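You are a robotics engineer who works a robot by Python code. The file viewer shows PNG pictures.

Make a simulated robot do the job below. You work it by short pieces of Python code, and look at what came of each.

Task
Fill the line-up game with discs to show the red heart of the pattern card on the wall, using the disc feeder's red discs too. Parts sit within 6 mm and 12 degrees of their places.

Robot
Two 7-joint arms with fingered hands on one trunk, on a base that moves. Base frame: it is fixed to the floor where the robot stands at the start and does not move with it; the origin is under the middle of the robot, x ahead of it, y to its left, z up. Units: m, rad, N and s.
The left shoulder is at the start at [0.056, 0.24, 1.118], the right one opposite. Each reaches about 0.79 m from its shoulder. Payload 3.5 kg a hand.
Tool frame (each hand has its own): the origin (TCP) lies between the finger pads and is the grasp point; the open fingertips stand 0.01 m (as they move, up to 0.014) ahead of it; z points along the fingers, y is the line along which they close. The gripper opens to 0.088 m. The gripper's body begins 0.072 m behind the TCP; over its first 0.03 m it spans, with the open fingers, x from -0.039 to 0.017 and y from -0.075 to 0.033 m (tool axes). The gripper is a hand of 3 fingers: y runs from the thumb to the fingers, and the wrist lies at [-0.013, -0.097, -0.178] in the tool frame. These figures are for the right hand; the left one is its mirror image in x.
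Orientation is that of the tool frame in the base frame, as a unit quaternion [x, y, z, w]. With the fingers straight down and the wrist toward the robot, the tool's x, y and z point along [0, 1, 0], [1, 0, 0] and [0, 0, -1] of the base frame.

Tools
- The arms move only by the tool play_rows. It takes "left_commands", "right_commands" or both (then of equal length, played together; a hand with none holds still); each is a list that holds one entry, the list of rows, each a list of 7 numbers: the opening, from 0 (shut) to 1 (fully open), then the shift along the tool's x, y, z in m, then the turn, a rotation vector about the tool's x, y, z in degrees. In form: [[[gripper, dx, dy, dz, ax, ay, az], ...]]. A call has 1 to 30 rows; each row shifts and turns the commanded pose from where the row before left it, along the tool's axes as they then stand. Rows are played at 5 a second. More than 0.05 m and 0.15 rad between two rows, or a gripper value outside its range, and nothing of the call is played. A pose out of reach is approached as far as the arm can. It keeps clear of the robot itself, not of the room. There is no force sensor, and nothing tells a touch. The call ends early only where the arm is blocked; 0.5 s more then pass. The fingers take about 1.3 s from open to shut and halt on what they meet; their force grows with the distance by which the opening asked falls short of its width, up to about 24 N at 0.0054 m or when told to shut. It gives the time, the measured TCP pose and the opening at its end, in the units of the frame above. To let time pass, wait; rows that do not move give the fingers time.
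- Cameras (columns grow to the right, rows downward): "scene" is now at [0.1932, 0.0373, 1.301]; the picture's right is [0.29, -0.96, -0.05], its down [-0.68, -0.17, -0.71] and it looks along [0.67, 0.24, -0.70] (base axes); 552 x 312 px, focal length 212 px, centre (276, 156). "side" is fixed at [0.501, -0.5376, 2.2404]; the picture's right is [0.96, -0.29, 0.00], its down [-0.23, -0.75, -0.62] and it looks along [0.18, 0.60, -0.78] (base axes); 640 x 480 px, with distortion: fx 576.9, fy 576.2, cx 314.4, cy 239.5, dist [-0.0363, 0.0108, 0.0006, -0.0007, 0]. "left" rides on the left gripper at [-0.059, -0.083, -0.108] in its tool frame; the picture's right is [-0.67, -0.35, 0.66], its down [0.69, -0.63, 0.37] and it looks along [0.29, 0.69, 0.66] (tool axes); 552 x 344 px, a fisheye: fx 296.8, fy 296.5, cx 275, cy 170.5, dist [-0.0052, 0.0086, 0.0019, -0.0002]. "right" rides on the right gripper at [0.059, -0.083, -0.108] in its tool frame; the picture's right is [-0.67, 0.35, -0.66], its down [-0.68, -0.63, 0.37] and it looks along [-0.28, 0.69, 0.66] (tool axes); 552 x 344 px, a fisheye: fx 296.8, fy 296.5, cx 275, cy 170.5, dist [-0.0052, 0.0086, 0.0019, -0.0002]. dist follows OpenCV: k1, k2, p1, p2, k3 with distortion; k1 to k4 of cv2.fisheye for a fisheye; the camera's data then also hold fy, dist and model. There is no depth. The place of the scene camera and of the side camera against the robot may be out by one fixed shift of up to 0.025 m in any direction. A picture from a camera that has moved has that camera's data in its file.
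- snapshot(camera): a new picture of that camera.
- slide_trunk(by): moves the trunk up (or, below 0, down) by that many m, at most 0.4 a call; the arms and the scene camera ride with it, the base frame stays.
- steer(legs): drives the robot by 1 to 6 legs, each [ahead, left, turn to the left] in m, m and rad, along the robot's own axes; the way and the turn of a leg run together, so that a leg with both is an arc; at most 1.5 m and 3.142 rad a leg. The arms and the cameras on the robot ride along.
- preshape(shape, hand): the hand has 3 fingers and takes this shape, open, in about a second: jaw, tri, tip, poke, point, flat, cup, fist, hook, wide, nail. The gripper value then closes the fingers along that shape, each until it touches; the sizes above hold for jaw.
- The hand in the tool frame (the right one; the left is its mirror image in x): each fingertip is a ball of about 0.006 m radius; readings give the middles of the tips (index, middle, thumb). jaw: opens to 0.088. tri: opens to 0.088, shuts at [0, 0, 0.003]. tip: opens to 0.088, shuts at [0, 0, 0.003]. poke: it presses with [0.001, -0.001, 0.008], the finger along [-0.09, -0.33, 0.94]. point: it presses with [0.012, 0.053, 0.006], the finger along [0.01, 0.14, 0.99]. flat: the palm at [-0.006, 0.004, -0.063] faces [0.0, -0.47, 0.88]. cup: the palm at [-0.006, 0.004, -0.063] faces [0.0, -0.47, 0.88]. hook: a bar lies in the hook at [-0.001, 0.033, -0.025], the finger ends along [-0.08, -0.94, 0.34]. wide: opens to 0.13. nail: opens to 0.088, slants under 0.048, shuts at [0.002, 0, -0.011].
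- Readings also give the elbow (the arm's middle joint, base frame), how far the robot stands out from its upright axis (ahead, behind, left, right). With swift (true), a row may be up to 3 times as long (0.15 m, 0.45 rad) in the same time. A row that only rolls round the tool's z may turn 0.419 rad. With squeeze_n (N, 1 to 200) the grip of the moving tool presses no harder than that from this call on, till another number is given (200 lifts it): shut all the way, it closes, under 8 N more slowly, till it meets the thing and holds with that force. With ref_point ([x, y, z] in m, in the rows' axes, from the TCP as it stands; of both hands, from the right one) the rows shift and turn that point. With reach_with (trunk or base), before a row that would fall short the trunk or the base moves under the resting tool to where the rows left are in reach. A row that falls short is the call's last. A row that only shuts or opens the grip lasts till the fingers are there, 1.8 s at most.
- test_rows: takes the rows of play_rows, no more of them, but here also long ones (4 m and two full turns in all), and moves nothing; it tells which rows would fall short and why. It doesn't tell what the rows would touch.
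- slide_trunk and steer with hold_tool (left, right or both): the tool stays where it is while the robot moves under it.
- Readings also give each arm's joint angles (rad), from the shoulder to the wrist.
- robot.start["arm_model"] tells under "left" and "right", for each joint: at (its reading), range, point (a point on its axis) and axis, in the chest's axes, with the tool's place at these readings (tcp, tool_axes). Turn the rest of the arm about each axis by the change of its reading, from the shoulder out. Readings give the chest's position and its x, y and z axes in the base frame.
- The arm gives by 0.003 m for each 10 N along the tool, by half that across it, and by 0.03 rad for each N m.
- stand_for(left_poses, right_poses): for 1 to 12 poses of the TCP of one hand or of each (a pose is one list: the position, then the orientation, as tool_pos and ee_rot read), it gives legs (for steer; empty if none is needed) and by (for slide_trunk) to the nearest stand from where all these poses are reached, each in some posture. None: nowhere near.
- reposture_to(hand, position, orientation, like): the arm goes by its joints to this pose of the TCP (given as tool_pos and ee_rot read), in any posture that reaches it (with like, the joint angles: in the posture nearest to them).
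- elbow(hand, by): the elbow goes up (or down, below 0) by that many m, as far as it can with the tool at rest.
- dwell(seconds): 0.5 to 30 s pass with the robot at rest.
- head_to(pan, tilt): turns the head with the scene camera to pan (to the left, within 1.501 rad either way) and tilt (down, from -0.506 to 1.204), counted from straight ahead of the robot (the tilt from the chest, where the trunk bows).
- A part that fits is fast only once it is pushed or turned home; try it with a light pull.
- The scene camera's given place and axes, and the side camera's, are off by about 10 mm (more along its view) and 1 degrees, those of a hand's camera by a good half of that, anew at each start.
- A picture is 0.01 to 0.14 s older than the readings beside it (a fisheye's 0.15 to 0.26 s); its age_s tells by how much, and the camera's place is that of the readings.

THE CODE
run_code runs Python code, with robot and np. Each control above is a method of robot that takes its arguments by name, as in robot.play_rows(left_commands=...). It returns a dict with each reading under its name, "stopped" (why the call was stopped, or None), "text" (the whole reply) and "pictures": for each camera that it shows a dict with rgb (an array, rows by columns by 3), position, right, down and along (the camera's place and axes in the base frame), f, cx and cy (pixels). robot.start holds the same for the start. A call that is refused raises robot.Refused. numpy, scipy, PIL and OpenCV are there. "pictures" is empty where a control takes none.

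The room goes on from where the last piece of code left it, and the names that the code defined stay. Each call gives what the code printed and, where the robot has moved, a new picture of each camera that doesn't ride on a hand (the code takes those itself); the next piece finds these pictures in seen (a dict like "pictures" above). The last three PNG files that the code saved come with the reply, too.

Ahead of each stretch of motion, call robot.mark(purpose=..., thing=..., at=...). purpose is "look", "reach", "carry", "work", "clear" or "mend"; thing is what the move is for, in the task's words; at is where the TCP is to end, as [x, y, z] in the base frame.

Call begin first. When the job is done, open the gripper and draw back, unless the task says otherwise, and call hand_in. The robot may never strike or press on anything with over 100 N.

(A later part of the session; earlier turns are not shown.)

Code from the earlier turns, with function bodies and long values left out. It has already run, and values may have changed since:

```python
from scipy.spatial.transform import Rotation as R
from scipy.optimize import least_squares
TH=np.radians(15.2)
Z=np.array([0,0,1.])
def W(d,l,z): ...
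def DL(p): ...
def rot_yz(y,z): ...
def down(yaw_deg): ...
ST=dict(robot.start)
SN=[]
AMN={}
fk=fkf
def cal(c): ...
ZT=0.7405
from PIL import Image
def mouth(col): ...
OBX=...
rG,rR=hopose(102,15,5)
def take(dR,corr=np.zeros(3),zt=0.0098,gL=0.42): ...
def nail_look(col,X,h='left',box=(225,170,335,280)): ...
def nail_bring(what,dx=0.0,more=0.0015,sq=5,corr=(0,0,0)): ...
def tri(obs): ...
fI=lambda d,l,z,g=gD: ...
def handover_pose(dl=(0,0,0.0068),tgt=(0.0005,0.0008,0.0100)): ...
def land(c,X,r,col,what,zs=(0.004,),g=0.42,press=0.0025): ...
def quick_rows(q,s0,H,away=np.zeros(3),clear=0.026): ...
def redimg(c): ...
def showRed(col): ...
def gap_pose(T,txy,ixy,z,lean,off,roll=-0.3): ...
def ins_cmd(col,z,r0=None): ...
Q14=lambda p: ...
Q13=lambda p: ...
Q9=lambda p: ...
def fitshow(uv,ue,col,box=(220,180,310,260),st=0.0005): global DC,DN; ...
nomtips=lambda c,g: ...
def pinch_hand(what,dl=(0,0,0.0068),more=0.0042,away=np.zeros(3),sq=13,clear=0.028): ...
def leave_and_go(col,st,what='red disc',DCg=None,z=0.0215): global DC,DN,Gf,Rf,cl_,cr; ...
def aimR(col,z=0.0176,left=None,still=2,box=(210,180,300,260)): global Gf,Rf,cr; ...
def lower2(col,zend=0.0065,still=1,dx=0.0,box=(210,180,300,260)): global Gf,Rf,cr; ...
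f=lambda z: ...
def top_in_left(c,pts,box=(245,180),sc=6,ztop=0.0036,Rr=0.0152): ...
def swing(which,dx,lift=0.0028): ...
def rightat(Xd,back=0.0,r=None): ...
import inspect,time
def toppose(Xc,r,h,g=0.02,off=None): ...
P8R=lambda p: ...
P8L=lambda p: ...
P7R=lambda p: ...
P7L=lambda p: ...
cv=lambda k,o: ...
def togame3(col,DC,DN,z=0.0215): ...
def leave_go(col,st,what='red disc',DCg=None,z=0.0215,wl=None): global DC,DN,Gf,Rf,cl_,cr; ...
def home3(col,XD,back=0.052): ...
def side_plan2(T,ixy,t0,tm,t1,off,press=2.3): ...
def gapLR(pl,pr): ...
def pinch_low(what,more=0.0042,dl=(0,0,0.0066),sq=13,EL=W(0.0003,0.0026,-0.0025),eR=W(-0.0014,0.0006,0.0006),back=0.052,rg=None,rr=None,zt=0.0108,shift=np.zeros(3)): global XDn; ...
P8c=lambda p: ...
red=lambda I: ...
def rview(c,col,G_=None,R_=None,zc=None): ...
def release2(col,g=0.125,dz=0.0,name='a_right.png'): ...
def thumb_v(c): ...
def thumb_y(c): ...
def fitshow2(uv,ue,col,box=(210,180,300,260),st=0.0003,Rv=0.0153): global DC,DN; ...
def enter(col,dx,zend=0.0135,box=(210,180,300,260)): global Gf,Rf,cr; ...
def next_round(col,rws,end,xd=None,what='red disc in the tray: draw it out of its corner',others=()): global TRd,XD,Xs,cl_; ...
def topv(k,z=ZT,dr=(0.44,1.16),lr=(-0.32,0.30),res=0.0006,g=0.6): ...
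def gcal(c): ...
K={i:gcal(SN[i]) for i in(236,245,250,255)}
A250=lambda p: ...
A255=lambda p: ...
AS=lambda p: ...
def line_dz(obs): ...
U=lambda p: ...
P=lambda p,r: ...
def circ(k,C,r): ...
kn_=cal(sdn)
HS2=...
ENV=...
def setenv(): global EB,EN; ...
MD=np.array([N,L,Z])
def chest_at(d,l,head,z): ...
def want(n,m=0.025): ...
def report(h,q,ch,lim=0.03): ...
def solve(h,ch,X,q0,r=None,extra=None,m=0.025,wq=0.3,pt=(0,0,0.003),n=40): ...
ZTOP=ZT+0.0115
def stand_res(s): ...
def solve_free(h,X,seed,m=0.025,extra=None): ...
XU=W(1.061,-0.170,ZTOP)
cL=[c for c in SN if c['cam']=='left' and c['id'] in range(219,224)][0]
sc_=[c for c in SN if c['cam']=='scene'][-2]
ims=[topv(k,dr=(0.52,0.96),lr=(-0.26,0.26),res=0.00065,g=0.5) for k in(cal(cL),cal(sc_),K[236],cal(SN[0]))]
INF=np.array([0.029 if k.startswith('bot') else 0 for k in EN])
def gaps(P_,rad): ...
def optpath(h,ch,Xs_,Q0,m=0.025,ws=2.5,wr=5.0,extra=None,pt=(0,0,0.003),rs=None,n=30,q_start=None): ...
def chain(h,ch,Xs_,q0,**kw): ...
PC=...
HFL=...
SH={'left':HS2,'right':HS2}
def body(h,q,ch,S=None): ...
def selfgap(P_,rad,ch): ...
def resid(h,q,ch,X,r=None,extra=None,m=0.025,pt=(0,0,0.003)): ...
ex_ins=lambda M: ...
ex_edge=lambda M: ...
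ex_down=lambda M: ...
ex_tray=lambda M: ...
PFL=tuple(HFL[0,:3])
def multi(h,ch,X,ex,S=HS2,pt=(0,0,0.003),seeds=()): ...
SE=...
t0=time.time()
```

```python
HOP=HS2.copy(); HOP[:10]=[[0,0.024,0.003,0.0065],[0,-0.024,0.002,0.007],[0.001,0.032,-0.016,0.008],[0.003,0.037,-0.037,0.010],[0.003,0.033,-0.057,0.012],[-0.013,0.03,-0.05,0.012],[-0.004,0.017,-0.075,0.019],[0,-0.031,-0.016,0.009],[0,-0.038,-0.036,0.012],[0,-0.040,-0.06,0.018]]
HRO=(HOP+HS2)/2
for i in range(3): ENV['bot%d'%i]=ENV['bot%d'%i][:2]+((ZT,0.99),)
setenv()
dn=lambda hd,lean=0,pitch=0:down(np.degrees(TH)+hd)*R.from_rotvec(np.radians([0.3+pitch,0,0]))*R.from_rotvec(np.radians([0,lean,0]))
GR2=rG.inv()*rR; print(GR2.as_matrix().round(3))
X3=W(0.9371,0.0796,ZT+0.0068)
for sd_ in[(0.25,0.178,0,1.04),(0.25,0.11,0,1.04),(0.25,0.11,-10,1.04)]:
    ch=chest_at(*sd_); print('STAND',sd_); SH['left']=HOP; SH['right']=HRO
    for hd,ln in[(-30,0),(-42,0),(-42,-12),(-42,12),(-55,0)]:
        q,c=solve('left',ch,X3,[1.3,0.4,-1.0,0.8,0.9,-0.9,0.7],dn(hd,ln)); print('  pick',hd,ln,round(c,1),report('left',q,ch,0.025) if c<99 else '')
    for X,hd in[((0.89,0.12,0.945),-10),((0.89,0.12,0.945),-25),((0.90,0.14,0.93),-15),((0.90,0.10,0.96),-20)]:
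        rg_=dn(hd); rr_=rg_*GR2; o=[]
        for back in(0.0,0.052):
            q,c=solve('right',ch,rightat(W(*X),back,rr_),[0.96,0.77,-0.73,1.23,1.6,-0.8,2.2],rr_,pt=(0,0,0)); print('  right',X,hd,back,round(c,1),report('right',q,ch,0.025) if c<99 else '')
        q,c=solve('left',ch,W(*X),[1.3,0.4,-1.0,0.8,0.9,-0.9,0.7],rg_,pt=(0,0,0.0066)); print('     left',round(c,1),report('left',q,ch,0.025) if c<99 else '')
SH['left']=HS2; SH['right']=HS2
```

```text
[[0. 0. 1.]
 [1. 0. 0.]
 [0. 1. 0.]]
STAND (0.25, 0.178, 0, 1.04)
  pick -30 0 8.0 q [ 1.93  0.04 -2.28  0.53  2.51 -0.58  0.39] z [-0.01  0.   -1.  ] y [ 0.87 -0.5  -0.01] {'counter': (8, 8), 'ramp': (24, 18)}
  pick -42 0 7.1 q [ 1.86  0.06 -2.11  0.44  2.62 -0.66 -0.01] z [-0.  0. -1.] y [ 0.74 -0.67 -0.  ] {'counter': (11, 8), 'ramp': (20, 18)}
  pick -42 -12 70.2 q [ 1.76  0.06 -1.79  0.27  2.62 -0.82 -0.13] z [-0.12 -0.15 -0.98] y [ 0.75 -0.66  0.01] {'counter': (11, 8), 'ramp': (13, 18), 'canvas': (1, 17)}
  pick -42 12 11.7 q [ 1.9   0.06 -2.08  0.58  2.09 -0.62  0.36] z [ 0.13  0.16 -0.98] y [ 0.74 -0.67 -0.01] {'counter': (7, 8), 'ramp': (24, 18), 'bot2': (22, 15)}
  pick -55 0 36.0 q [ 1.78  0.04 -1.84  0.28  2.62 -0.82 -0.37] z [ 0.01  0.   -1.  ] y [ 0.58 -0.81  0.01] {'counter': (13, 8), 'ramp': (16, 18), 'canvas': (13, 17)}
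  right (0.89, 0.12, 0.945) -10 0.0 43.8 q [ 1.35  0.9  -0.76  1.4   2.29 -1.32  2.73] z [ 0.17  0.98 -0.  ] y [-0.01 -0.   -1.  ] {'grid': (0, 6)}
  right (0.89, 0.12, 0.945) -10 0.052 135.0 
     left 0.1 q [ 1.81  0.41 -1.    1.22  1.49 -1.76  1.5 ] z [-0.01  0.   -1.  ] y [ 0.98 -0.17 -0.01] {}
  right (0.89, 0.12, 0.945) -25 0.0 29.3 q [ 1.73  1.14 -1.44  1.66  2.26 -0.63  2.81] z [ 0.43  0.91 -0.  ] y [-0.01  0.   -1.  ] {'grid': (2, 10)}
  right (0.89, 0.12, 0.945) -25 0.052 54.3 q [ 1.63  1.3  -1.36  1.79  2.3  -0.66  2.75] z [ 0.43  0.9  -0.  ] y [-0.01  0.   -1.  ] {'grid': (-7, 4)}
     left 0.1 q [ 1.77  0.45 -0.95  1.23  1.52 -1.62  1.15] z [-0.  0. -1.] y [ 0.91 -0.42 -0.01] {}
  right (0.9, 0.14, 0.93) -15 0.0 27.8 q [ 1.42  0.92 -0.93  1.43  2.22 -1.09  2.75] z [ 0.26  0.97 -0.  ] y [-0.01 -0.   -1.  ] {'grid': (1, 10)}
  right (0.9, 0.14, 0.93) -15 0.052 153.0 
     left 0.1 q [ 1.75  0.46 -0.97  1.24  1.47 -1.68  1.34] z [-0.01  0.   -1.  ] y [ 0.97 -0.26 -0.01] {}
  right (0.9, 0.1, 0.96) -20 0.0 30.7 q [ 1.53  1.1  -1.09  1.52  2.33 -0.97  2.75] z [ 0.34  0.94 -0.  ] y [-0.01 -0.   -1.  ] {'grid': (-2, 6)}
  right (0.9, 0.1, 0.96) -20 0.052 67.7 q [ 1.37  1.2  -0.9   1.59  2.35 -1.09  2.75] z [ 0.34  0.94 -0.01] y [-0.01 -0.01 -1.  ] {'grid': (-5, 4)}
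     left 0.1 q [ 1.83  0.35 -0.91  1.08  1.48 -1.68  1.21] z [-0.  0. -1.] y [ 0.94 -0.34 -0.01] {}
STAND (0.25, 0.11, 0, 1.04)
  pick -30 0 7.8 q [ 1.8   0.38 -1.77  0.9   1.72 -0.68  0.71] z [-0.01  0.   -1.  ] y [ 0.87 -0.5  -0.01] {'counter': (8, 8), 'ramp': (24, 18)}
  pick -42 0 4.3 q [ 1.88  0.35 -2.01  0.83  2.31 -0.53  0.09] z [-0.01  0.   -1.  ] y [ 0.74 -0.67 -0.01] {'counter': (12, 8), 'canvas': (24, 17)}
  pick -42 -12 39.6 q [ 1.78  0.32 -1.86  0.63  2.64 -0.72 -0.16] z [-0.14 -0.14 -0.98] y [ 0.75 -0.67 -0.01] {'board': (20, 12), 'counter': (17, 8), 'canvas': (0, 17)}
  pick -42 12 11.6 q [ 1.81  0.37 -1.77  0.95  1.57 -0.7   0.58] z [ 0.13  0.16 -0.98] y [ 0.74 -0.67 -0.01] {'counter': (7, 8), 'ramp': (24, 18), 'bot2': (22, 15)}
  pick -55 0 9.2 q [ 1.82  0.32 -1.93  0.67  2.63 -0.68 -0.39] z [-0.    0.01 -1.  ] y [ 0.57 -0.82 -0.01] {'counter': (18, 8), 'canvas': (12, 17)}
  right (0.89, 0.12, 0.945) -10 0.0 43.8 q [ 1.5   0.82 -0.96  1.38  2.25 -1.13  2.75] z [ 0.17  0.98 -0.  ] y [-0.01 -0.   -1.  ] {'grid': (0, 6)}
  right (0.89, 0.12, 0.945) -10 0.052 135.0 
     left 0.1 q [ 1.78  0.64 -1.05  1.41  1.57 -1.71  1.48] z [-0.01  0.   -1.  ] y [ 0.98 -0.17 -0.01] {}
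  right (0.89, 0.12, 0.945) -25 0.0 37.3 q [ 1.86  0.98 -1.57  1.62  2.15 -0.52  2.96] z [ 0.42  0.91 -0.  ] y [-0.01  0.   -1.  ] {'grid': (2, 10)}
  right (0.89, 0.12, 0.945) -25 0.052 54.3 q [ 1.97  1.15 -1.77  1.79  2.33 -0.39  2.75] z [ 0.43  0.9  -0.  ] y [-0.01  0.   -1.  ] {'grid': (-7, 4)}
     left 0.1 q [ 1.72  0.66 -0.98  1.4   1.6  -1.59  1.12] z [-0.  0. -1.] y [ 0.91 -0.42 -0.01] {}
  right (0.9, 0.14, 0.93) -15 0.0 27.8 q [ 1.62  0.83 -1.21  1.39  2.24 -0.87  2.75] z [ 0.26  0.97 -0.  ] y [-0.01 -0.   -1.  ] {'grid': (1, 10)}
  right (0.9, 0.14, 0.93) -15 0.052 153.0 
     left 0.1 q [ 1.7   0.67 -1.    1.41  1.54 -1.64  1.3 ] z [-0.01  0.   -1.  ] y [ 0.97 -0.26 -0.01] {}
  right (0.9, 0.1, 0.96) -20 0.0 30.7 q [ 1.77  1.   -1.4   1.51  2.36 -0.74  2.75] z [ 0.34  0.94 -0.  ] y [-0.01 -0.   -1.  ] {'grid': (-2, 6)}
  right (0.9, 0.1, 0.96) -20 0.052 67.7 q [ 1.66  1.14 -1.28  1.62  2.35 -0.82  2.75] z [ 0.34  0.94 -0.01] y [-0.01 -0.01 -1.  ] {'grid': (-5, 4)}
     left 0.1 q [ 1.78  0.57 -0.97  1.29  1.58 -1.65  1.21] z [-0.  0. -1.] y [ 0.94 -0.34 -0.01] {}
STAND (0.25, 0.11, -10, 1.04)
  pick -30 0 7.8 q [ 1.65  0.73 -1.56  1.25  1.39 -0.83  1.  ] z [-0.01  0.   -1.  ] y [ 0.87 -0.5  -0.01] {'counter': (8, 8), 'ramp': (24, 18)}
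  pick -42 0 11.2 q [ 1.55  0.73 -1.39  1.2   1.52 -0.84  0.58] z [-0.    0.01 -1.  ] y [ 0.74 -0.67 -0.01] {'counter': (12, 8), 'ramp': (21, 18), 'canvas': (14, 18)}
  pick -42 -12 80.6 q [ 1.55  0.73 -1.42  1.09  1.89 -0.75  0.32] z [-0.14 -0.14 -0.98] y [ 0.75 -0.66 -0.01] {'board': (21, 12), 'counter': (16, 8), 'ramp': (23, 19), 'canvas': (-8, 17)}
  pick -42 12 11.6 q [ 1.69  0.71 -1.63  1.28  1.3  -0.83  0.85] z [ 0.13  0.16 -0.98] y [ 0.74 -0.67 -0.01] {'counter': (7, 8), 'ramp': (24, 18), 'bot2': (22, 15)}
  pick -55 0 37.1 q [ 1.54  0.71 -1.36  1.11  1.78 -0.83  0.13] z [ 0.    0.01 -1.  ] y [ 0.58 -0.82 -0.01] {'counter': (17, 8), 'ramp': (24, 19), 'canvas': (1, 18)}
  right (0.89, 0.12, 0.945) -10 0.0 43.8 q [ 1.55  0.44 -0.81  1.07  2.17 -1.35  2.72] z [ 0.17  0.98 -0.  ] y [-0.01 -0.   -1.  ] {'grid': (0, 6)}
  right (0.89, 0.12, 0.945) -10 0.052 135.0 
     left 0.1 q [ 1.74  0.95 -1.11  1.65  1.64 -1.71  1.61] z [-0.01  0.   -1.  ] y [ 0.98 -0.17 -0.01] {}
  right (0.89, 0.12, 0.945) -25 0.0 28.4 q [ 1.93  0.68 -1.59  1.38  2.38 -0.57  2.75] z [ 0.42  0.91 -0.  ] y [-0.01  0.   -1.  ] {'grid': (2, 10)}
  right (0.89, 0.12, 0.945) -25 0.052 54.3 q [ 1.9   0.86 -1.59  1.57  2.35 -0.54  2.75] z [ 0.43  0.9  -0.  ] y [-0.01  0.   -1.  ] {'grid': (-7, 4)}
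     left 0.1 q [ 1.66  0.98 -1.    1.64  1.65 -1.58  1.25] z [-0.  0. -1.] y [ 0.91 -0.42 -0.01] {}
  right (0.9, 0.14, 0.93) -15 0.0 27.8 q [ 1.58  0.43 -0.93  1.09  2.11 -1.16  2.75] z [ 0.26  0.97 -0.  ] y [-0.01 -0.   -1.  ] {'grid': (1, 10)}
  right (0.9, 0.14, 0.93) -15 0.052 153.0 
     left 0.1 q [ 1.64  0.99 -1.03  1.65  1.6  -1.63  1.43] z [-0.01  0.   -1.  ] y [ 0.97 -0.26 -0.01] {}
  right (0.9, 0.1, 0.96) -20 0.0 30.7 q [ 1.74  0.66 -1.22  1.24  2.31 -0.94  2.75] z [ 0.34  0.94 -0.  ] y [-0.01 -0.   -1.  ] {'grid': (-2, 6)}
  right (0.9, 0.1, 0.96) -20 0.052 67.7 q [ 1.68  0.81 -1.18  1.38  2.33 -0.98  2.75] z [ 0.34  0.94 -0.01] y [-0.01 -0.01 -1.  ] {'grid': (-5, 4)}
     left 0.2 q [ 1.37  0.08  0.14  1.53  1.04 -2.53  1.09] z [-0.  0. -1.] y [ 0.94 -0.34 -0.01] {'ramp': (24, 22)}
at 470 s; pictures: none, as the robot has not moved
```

```python
PC=[(0.937,0.080),(0.962,0.045),(0.973,0.0),(0.968,-0.04),(0.958,-0.07),(0.955,-0.095)]; Xs_=[W(d,l,ZTOP) for d,l in PC]
t0=time.time(); best={}
for sd_ in[(0.25,0.11,0,1.03),(0.25,0.03,0,1.03),(0.24,0.03,-10,1.03)]:
    ch=chest_at(*sd_); out=[]
    for q0 in([1.8,0.38,-1.77,0.9,1.72,-0.68,0.71],[1.5,0.4,-0.8,0.9,1.0,-1.2,1.8],[1.6,0.4,-1.2,0.8,0.3,-0.9,2.4],[1.8,0.38,-1.77,0.9,2.2,-0.9,-0.4]):
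        Q=chain('left',ch,Xs_[::-1],q0)[::-1]; out.append(optpath('left',ch,Xs_,Q,ws=1.5,wr=3,n=20))
    Q,c=min(out,key=lambda a:a[1]); best[sd_]=Q; print('STAND',sd_,[round(o[1],1) for o in out])
    for p_,q in zip(PC,Q): print('  ',p_,report('left',q,ch,0.024))
print(time.time()-t0)
for sd_ in[(0.32,-0.42,30,1.03),(0.38,-0.50,40,1.03),(0.38,-0.50,40,1.10)]:
    ch=chest_at(*sd_); print('STAND',sd_)
    for l in(-0.13,-0.09,-0.06,-0.03,0.0):
        c,q,s=multi('right',ch,W(0.955,l,ZTOP),ex_down,HS2,(0,0,0.003),SE+[[1.5,0.4,-1.2,0.7,2.0,-0.7,0.5]]); print('  ',l,round(c,1),s if c<60 else '')
```

```text
STAND (0.25, 0.11, 0, 1.03) [np.float64(665.5), np.float64(506.3), np.float64(646.8), np.float64(1065.2)]
   (0.937, 0.08) q [ 1.98  0.3  -2.11  0.82  2.27 -0.86  1.78] z [-0.13 -0.47 -0.87] y [ 0.81  0.46 -0.37] {'counter': (23, 8)}
   (0.962, 0.045) q [ 1.92  0.21 -2.1   0.67  2.24 -0.72  1.81] z [-0.02 -0.6  -0.8 ] y [ 0.81  0.47 -0.37] {'table': (23, 3)}
   (0.973, 0.0) q [ 1.86  0.11 -2.07  0.53  2.21 -0.57  1.84] z [ 0.08 -0.72 -0.69] y [ 0.81  0.45 -0.38] {'table': (18, 5), 'footL': (22, 9), 'ramp': (23, 19)}
   (0.968, -0.04) q [ 1.62 -0.05 -0.81  0.22  1.36 -0.69  1.36] z [ 0.  -0.8 -0.6] y [ 0.89  0.27 -0.36] {'table': (14, 5), 'grid': (17, 14), 'footL': (13, 11), 'ramp': (4, 20), 'bot2': (15, 19)}
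   (0.958, -0.07) q [ 1.57 -0.1  -0.49  0.22  1.25 -0.62  1.22] z [-0.01 -0.89 -0.46] y [ 0.89  0.21 -0.42] {'table': (7, 5), 'grid': (5, 13), 'footL': (0, 11), 'counter': (19, 13), 'ramp': (0, 20), 'bot2': (8, 19)}
   (0.955, -0.095) q [ 1.54 -0.1  -0.64  0.26  1.41 -0.52  1.23] z [ 0.01 -0.93 -0.36] y [ 0.88  0.18 -0.44] {'table': (4, 5), 'grid': (-9, 13), 'footL': (-7, 11), 'counter': (14, 13), 'ramp': (1, 20), 'bot1': (21, 18), 'bot2': (-2, 18)}
STAND (0.25, 0.03, 0, 1.03) [np.float64(101.1), np.float64(101.1), np.float64(205.8), np.float64(245.7)]
   (0.937, 0.08) q [ 1.98  0.52 -2.21  0.96  2.55 -0.7   1.28] z [-0.23 -0.52 -0.82] y [ 0.85  0.31 -0.43] {'table': (22, 3)}
   (0.962, 0.045) q [ 1.88  0.49 -2.1   0.87  2.61 -0.55  1.3 ] z [-0.1  -0.74 -0.67] y [ 0.8   0.34 -0.49] {'table': (14, 5)}
   (0.973, 0.0) q [ 1.84  0.38 -2.07  0.75  2.61 -0.49  1.29] z [-0.06 -0.77 -0.63] y [ 0.83  0.31 -0.46] {'table': (12, 5)}
   (0.968, -0.04) q [ 1.76  0.27 -1.89  0.55  2.61 -0.61  1.13] z [-0.13 -0.78 -0.61] y [ 0.87  0.21 -0.44] {'table': (11, 5), 'footL': (23, 11)}
   (0.958, -0.07) q [ 1.69  0.21 -1.69  0.44  2.65 -0.63  0.77] z [-0.2  -0.79 -0.59] y [ 0.94  0.02 -0.35] {'table': (13, 5), 'grid': (16, 14), 'footL': (14, 11), 'ramp': (16, 20), 'bot2': (15, 19)}
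   (0.955, -0.095) q [ 1.62  0.17 -1.51  0.41  2.63 -0.59  0.68] z [-0.18 -0.86 -0.48] y [ 0.94 -0.   -0.34] {'table': (9, 5), 'grid': (6, 14), 'footL': (6, 11), 'ramp': (12, 21), 'bot2': (6, 19)}
STAND (0.24, 0.03, -10, 1.03) [np.float64(43.7), np.float64(12.6), np.float64(51.5), np.float64(160.5)]
   (0.937, 0.08) q [ 2.02  0.79 -2.32  1.22  2.43 -0.51  1.19] z [-0.24 -0.46 -0.85] y [ 0.91  0.21 -0.37] {}
   (0.962, 0.045) q [ 1.95  0.76 -2.28  1.17  2.56 -0.29  1.13] z [-0.12 -0.68 -0.73] y [ 0.89  0.25 -0.37] {'table': (20, 5)}
   (0.973, 0.0) q [ 1.8   0.72 -2.05  1.04  2.61 -0.3   1.03] z [-0.1  -0.79 -0.61] y [ 0.89  0.19 -0.4 ] {'table': (12, 5)}
   (0.968, -0.04) q [ 1.76  0.64 -1.96  0.94  2.61 -0.37  0.99] z [-0.16 -0.79 -0.6 ] y [ 0.91  0.12 -0.4 ] {'table': (11, 5), 'footL': (23, 11)}
   (0.958, -0.07) q [ 1.69  0.57 -1.79  0.81  2.62 -0.51  0.88] z [-0.25 -0.77 -0.58] y [ 0.92  0.01 -0.4 ] {'table': (11, 5), 'grid': (20, 14), 'footL': (20, 11), 'board': (20, 13), 'ramp': (23, 20)}
   (0.955, -0.095) q [ 1.63  0.47 -1.63  0.63  2.66 -0.66  0.78] z [-0.3  -0.79 -0.54] y [ 0.91 -0.07 -0.41] {'table': (8, 5), 'grid': (15, 14), 'footL': (22, 11), 'board': (17, 13), 'ramp': (18, 21), 'bot2': (21, 20)}
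5.228510141372681
STAND (0.32, -0.42, 30, 1.03)
   -0.13 1.2 q [ 1.12  0.56 -0.61  1.25  1.53 -0.92 -0.97] z [ 0.44  0.38 -0.81] y [-0.46  0.88  0.16] {'footR': (19, 9)}
   -0.09 3.5 q [ 1.3   0.61 -0.99  1.13  1.66 -0.52 -0.85] z [ 0.39  0.41 -0.83] y [-0.29  0.9   0.31] {'grid': (20, 12), 'footR': (19, 11), 'board': (19, 14), 'panel': (19, 14)}
   -0.06 8.4 q [ 1.65  0.58 -1.69  1.    1.53 -0.32  1.85] z [-0.33  0.75 -0.58] y [ 0.94  0.18 -0.3 ] {'table': (12, 5), 'grid': (13, 14), 'board': (15, 13), 'panel': (15, 13)}
   -0.03 6.2 q [ 1.34  0.38 -0.88  0.78  1.42 -0.56  1.22] z [-0.36  0.77 -0.53] y [ 0.93  0.3  -0.2 ] {'table': (11, 5), 'grid': (15, 14), 'footR': (21, 13), 'board': (15, 14), 'panel': (15, 14)}
   0.0 21.8 q [ 1.49  0.27 -1.18  0.46  2.16 -0.4   0.67] z [-0.38  0.79 -0.48] y [ 0.92  0.33 -0.19] {'table': (9, 5), 'grid': (4, 17), 'footR': (16, 14), 'board': (16, 14), 'panel': (19, 14)}
STAND (0.38, -0.5, 40, 1.03)
   -0.13 1.2 q [ 1.1   0.71 -0.78  1.46  1.22 -0.77 -0.49] z [ 0.44  0.37 -0.82] y [-0.44  0.88  0.17] {'footR': (19, 9)}
   -0.09 3.5 q [ 1.46  0.78 -1.39  1.34  0.89 -0.29  0.18] z [ 0.39  0.41 -0.83] y [-0.3  0.9  0.3] {'grid': (20, 12), 'footR': (20, 11), 'board': (19, 14), 'panel': (19, 14)}
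   -0.06 8.4 q [ 1.05  0.25 -0.29  1.18  0.75 -1.12  1.74] z [-0.33  0.75 -0.58] y [ 0.94  0.18 -0.3 ] {'table': (12, 5), 'grid': (13, 14), 'board': (15, 13), 'panel': (15, 13)}
   -0.03 5.7 q [ 1.13  0.29 -0.45  1.01  0.84 -0.81  1.58] z [-0.36  0.77 -0.53] y [ 0.93  0.29 -0.22] {'table': (10, 5), 'grid': (14, 14), 'board': (14, 14), 'panel': (15, 14)}
   0.0 6.3 q [ 1.42  0.42 -1.18  0.78  1.25 -0.29  1.54] z [-0.4   0.77 -0.5 ] y [ 0.91  0.38 -0.13] {'table': (11, 5), 'grid': (21, 14), 'footR': (15, 14), 'board': (15, 14), 'panel': (15, 14)}
STAND (0.38, -0.5, 40, 1.1)
   -0.13 1.2 q [ 0.99  0.53 -0.76  1.16  1.31 -0.63 -0.85] z [ 0.44  0.37 -0.82] y [-0.44  0.88  0.17] {'footR': (19, 9)}
   -0.09 3.5 q [ 1.02  0.39 -0.68  0.98  1.3  -0.5  -0.88] z [ 0.39  0.42 -0.82] y [-0.3   0.9   0.32] {'grid': (20, 12), 'footR': (18, 11), 'board': (21, 14), 'panel': (19, 14)}
   -0.06 8.4 q [ 1.09  0.26 -0.57  0.78  0.85 -0.7   1.62] z [-0.33  0.75 -0.58] y [ 0.94  0.18 -0.3 ] {'table': (12, 5), 'grid': (13, 14), 'board': (15, 13), 'panel': (15, 13)}
   -0.03 9.5 q [ 1.24  0.18 -0.71  0.4   1.39 -0.37  0.96] z [-0.36  0.77 -0.52] y [ 0.93  0.29 -0.22] {'table': (11, 5), 'grid': (15, 14), 'footR': (21, 13), 'board': (15, 14), 'panel': (15, 14)}
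   0.0 177.9
at 470 s; pictures: none, as the robot has not moved
```

```python
for sd_ in[(0.42,-0.53,45,1.02),(0.47,-0.55,52,1.02),(0.52,-0.56,58,1.02),(0.56,-0.56,65,1.04)]:
    ch=chest_at(*sd_); print('STAND',sd_,stand_res([sd_[0],sd_[1],sd_[2]/100,1.1]).round(1))
    for nm,S,pt,ex in[('tips',HS2,(0,0,0.003),None),('flat',HFL,PFL,None)]:
        c,q,s=multi('right',ch,W(0.94,0.074,ZTOP),ex,S,pt,SE+[[1.5,0.4,-1.2,0.7,2.0,-0.7,0.5],[1.42,0.42,-1.18,0.78,1.25,-0.29,1.54],[1.24,0.28,-1.37,0.53,-1.32,-0.37,0.56]]); print('  ',nm,round(c,1),s if c<90 else '')
ims=[topv(kn_,z=z,dr=(-0.12,0.62),lr=(-0.35,0.6),res=0.0012,g=0.4) for z in(0.2,)]+[topv(cal(SN[0]),z=0.2,dr=(-0.12,0.62),lr=(-0.35,0.6),res=0.0012,g=0.4)]
Image.fromarray(np.hstack(ims)).save('a_2.png')
for nm,h,p,r in[('red3 R','right',W(0.94,0.074,0.757),rot_yz(W(0.91,0.38,-0.13),W(-0.4,0.77,-0.5)))]:
    o=robot.stand_for(**{h+'_poses':[P(p,r)]}); print(nm,o['text'][:300])
```

```text
STAND (0.42, -0.53, 45, 1.02) [ 0.  11.6  0.   0.   0.   0. ]
   tips 109.6 
   flat 8.5 q [ 1.51  0.36 -1.31  0.66 -1.14 -0.12  0.39] z [0.65 0.73 0.2 ] y [-0.51  0.62 -0.6 ] {'table': (9, 4), 'grid': (14, 17), 'footR': (18, 14), 'board': (18, 14)}
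STAND (0.47, -0.55, 52, 1.02) [0.  6.4 0.  0.  0.  0. ]
   tips 6.2 q [ 1.29  0.23 -0.51  0.65  1.18 -0.41  0.94] z [-0.53  0.72 -0.46] y [ 0.82  0.58 -0.04] {'table': (11, 5), 'footR': (19, 17), 'footL': (20, 9), 'board': (15, 14), 'panel': (20, 18)}
   flat 8.6 q [ 1.14  0.29 -0.46  0.97  1.38 -0.24  2.76] z [0.18 0.85 0.5 ] y [-0.21  0.53 -0.82] {'table': (19, 4), 'footR': (12, 17), 'board': (15, 14), 'panel': (16, 17)}
STAND (0.52, -0.56, 58, 1.02) [0.  2.4 0.  0.  0.  0. ]
   tips 10.8 q [ 1.12  0.29 -0.47  1.07  0.52 -0.78  1.97] z [-0.46  0.76 -0.46] y [ 0.89  0.41 -0.21] {'table': (7, 5), 'grid': (19, 14), 'footR': (19, 18), 'footL': (13, 9), 'board': (15, 14), 'panel': (20, 19)}
   flat 7.3 q [ 1.04  0.36 -0.5   1.27  0.22 -0.74 -1.22] z [0.75 0.66 0.01] y [-0.55  0.64 -0.54] {'table': (10, 4), 'grid': (14, 14), 'footR': (21, 17), 'board': (14, 14), 'panel': (17, 18)}
STAND (0.56, -0.56, 65, 1.04) [0.  0.8 0.  0.  0.  0. ]
   tips 13.3 q [ 0.92  0.25 -0.29  1.25  0.39 -0.95  2.05] z [-0.45  0.76 -0.47] y [ 0.89  0.37 -0.26] {'table': (7, 5), 'grid': (16, 14), 'footR': (18, 18), 'footL': (12, 9), 'board': (14, 14), 'panel': (19, 19)}
   flat 7.9 q [ 0.84  0.28 -0.29  1.42  0.15 -0.88 -1.21] z [ 0.78  0.62 -0.06] y [-0.56  0.66 -0.51] {'table': (10, 4), 'grid': (13, 14), 'board': (13, 14), 'panel': (19, 18)}
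red3 R legs: [[0.075, 0.0, 0.0], [0.0, 0.0, 0.524]]
by: -0.2
at 470 s; pictures: scene, side, a_2.png
```

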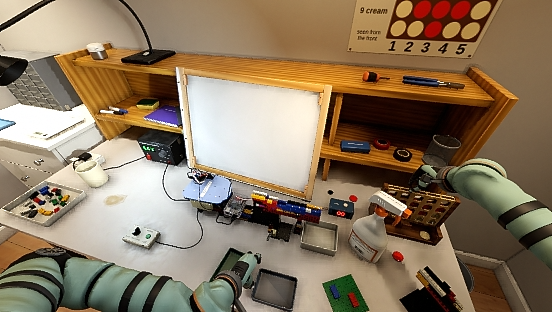

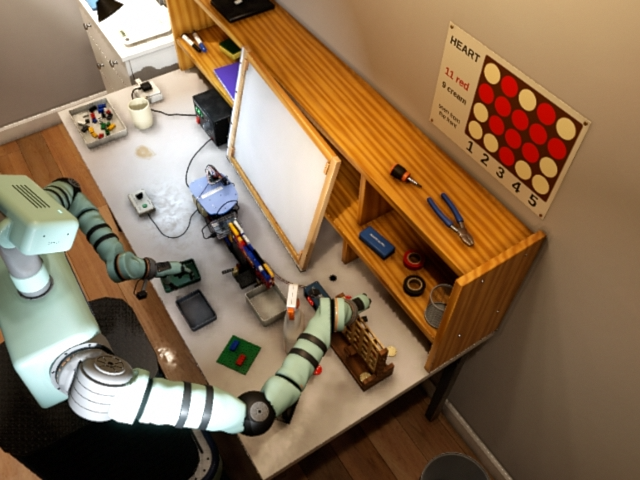

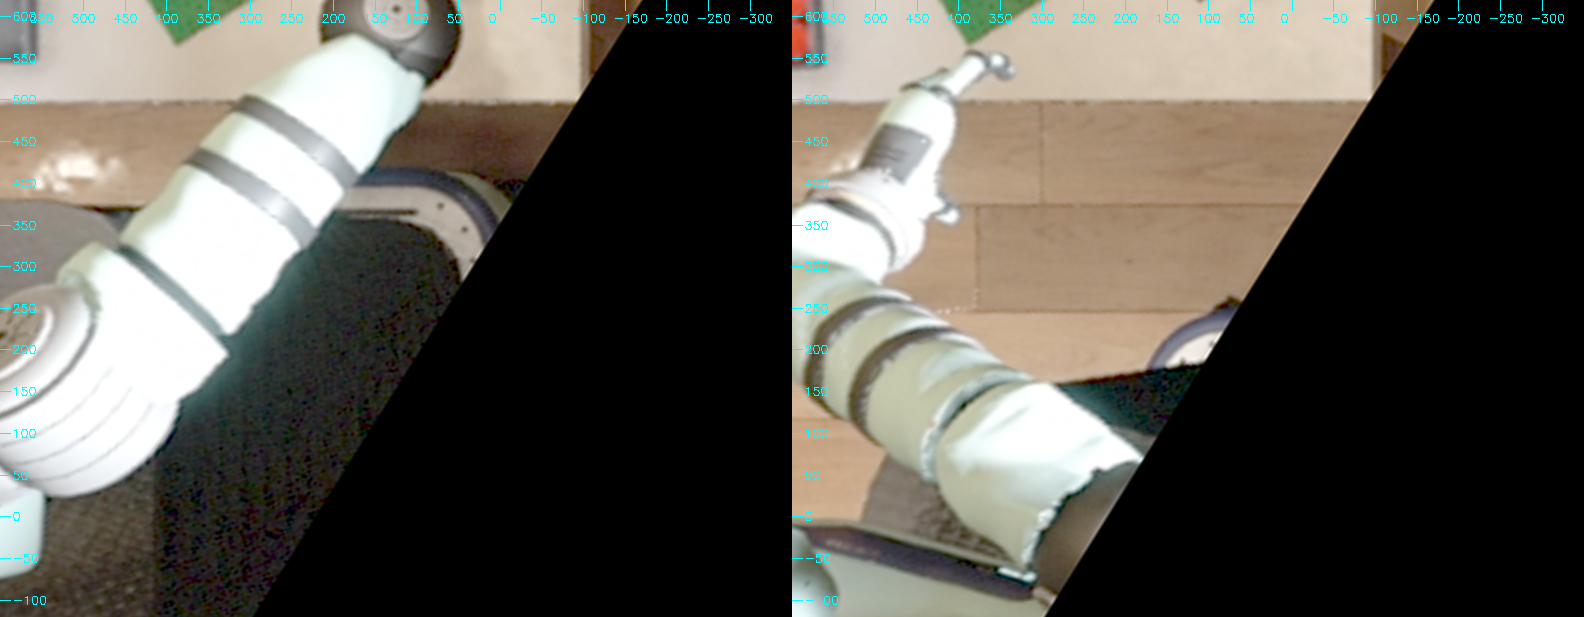

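```python
ex_ins2=lambda M:np.r_[ex_ins(M),(M[1,2]-0.28)/0.1]
ex_edge2=lambda M:np.r_[ex_edge(M),M[0,2]/0.3]
ex_L=lambda M:np.r_[(M[2,2]+1)/0.1,M[2,1]/0.15]
for sd_ in[(0.47,-0.53,52,1.02),(0.47,-0.53,52,1.14),(0.27,-0.20,5,1.12),(0.30,-0.33,18,1.10)]:
    ch=chest_at(*sd_); print('STAND',sd_)
    for nm,h,X,ex in[('edge.74','right',W(0.74,-0.251,ZT+0.003),ex_edge2),('edge.94','right',W(0.94,-0.251,ZT+0.003),ex_edge2),('col1','right',mouth(1)+0.02*Z,ex_ins2),('col3','right',mouth(3)+0.02*Z,ex_ins2),('col5','right',mouth(5)+0.02*Z,ex_ins2),('tray R','right',W(0.829,-0.14,ZT+0.012),ex_tray),('red2 R','right',W(0.731,-0.063,ZTOP),ex_down),('red2 L','left',W(0.731,-0.063,ZTOP),ex_down),('L.74','left',W(0.74,-0.235,ZTOP),ex_L),('L.94','left',W(0.94,-0.235,ZTOP),ex_L)]:
        c,q,s=multi(h,ch,X,ex,HS2,(0,0,0.003),SE); print('  ',nm,round(c,1),s if c<80 else '')
```

```text
STAND (0.47, -0.53, 52, 1.02)
   edge.74 8.3 q [ 1.71  1.04 -2.16  2.45  2.62  0.82  1.49] z [-0.42  0.9  -0.06] y [ 0.03 -0.05 -1.  ] {}
   edge.94 0.0 q [ 1.74  1.39 -2.2   2.24  2.61  0.59  1.82] z [ 0.01  1.   -0.06] y [-0.   -0.06 -1.  ] {}
   col1 0.1 q [ 1.55 -0.15 -0.14  1.22  0.62 -2.61  2.37] z [ 0.04  0.28 -0.96] y [1.   0.05 0.06] {'grid': (7, 1)}
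   col3 3.6 q [ 1.2  -0.2  -0.16  1.84  0.49 -2.64  2.27] z [ 0.03  0.52 -0.85] y [1.   0.05 0.06] {'grid': (7, 1)}
   col5 9.1 q [ 0.98 -0.19 -0.21  2.25  0.49 -2.67  2.22] z [ 0.01  0.66 -0.75] y [1.   0.05 0.06] {'grid': (6, 1)}
   tray R 11.5 q [ 0.92  0.15 -0.81  1.84  0.49 -2.35  1.01] z [ 0.68 -0.15 -0.72] y [0.21 0.98 0.  ] {'grid': (7, 0), 'footR': (4, 8), 'lip': (0, 7), 'tab': (7, 3)}
   red2 R 0.0 q [ 0.74  0.25 -0.6   1.86  0.77 -0.97 -0.06] z [ 0.03  0.57 -0.82] y [-0.47  0.73  0.49] {'table': (17, 8)}
   red2 L 64.4 q [ 0.73  0.55 -0.22  1.51  2.32 -1.53 -1.05] z [ 0.6  -0.28 -0.75] y [ 0.46 -0.64  0.61] {'table': (7, 15), 'tower': (0, 10), 'plate': (14, 15), 'bot0': (3, 11)}
   L.74 0.1 q [ 2.15  0.67 -2.05  2.23  0.73 -0.76  1.97] z [ 0.   -0.06 -1.  ] y [1.   0.01 0.  ] {}
   L.94 0.8 q [ 1.1  -0.2  -0.74  1.4   0.45 -1.89  1.97] z [ 0.31 -0.1  -0.95] y [0.46 0.89 0.06] {'footR': (13, 5)}
STAND (0.47, -0.53, 52, 1.14)
   edge.74 0.3 q [ 0.99  0.85 -1.77  2.05  2.61  0.82  1.27] z [-0.22  0.97 -0.06] y [ 0.01 -0.06 -1.  ] {}
   edge.94 0.0 q [ 0.12  0.25 -0.01  1.75  1.09 -1.17  2.75] z [-0.01  1.   -0.06] y [ 0.   -0.06 -1.  ] {}
   col1 0.1 q [ 1.42  0.1  -0.79  1.01  0.94 -2.11  2.52] z [ 0.04  0.28 -0.96] y [1.   0.05 0.06] {'grid': (7, 1)}
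   col3 0.1 q [ 1.1   0.08 -0.53  1.49  0.86 -2.54  2.57] z [ 0.04  0.28 -0.96] y [1.   0.05 0.06] {'grid': (7, 1)}
   col5 0.7 q [ 0.8   0.03 -0.41  1.91  0.69 -2.63  2.44] z [ 0.04  0.38 -0.92] y [1.   0.05 0.06] {'grid': (7, 1)}
   tray R 11.4 q [ 0.79  0.15 -0.98  1.44  0.22 -1.81  1.  ] z [ 0.68 -0.15 -0.72] y [0.21 0.98 0.  ] {'grid': (7, 0), 'footR': (4, 8), 'lip': (0, 7), 'tab': (7, 3)}
   red2 R 0.0 q [ 1.    0.43 -1.41  1.43 -0.4  -0.66  2.21] z [-0.2   0.57 -0.79] y [0.23 0.82 0.53] {'table': (15, 8)}
   red2 L 0.0 q [ 0.83  0.38 -0.84  1.55  0.79 -1.68  0.73] z [-0.31  0.32 -0.89] y [ 0.93  0.28 -0.22] {}
   L.74 0.0 q [ 1.07  0.51 -1.21  1.54  1.81 -1.13 -0.45] z [-0.05 -0.04 -1.  ] y [ 0.63 -0.78 -0.  ] {}
   L.94 0.0 q [ 1.34 -0.15 -1.37  0.81  0.84 -1.27  2.01] z [ 0.15 -0.09 -0.98] y [0.55 0.83 0.  ] {}
STAND (0.27, -0.2, 5, 1.12)
   edge.74 0.0 q [ 0.45  0.63 -0.48  1.6   1.8  -1.29  2.36] z [ 0.    1.   -0.06] y [-0.   -0.06 -1.  ] {}
   edge.94 0.4 q [ 1.06  0.43 -0.69  0.55  2.15 -1.14  1.96] z [ 0.24  0.97 -0.06] y [-0.01 -0.06 -1.  ] {}
   col1 0.1 q [ 1.57  0.21 -1.06  1.21  1.12 -1.52  1.88] z [ 0.04  0.28 -0.96] y [1.   0.05 0.06] {'grid': (7, 1)}
   col3 0.1 q [ 1.33  0.33 -0.82  1.49  1.06 -1.73  1.81] z [ 0.04  0.28 -0.96] y [1.   0.05 0.06] {'grid': (7, 1)}
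   col5 0.1 q [ 1.26  0.55 -0.81  1.7   1.15 -1.71  1.8 ] z [ 0.04  0.28 -0.96] y [1.   0.05 0.06] {'grid': (7, 1)}
   tray R 11.4 q [ 0.81  0.35 -0.92  1.58  0.37 -1.02  0.02] z [ 0.68 -0.15 -0.72] y [0.21 0.98 0.  ] {'grid': (7, 0), 'footR': (4, 8), 'lip': (0, 7), 'tab': (7, 3)}
   red2 R 0.0 q [ 0.78  0.31 -0.8   1.46  1.5  -0.88 -0.81] z [ 0.2   0.39 -0.9 ] y [-0.17  0.92  0.36] {}
   red2 L 0.0 q [ 0.78  0.38 -0.75  1.75  1.13 -2.35  2.07] z [-0.26  0.03 -0.97] y [ 0.89  0.4  -0.22] {}
   L.74 0.0 q [ 1.06  0.39 -1.12  1.59  1.07 -1.16  0.6 ] z [ 0.02  0.03 -1.  ] y [ 0.57 -0.82 -0.02] {}
   L.94 3.6 q [ 1.38 -0.11 -1.4   0.5   0.37 -0.85  1.02] z [ 0.47  0.39 -0.79] y [ 0.8  -0.57  0.19] {}
STAND (0.3, -0.33, 18, 1.1)
   edge.74 0.0 q [ 0.33  0.6  -0.49  1.9   1.41 -1.15  2.75] z [-0.    1.   -0.06] y [ 0.   -0.06 -1.  ] {}
   edge.94 0.0 q [ 0.82  0.45 -0.3   0.99  1.77 -1.34  2.28] z [ 0.    1.   -0.06] y [-0.   -0.06 -1.  ] {}
   col1 0.1 q [ 1.58  0.08 -0.86  1.05  1.   -1.75  2.  ] z [ 0.04  0.28 -0.96] y [1.   0.05 0.06] {'grid': (7, 1)}
   col3 0.1 q [ 1.44  0.3  -0.85  1.45  1.11 -1.94  2.12] z [ 0.04  0.28 -0.96] y [1.   0.05 0.06] {'grid': (7, 1)}
   col5 0.1 q [ 1.3   0.48 -0.78  1.74  1.2  -2.06  2.16] z [ 0.04  0.28 -0.96] y [1.   0.05 0.06] {'grid': (7, 1)}
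   tray R 11.4 q [ 0.79  0.21 -0.84  1.6   0.25 -1.31  0.23] z [ 0.68 -0.15 -0.72] y [0.21 0.98 0.  ] {'grid': (7, 0), 'footR': (4, 8), 'lip': (0, 7), 'tab': (7, 3)}
   red2 R 0.0 q [ 0.86  0.24 -0.76  1.4   1.39 -0.88 -0.38] z [-0.04  0.39 -0.92] y [-0.07  0.92  0.39] {}
   red2 L 0.0 q [ 0.95  0.64 -0.91  1.81  1.25 -2.06  1.92] z [-0.25 -0.01 -0.97] y [ 0.86  0.45 -0.23] {}
   L.74 0.0 q [ 1.3   0.63 -1.39  1.71  1.35 -0.83  0.48] z [-0.07 -0.06 -1.  ] y [ 0.64 -0.77 -0.  ] {}
   L.94 0.2 q [ 1.43 -0.11 -1.03  0.55  0.71 -1.11  0.86] z [ 0.06  0.31 -0.95] y [ 0.98 -0.18  0.01] {'panel': (16, 5)}
at 470 s; pictures: none, as the robot has not moved
```

```python
import inspect, time
from PIL import Image
for c in ['scene','side']:
    r=robot.snapshot(camera=c)
    Image.fromarray(r['pictures'][c]['rgb']).resize((r['pictures'][c]['rgb'].shape[1]*2,r['pictures'][c]['rgb'].shape[0]*2),Image.LANCZOS).save(f'{c}_now.png')
```

```text
at 470 s; pictures: scene_now.png, side_now.png
```

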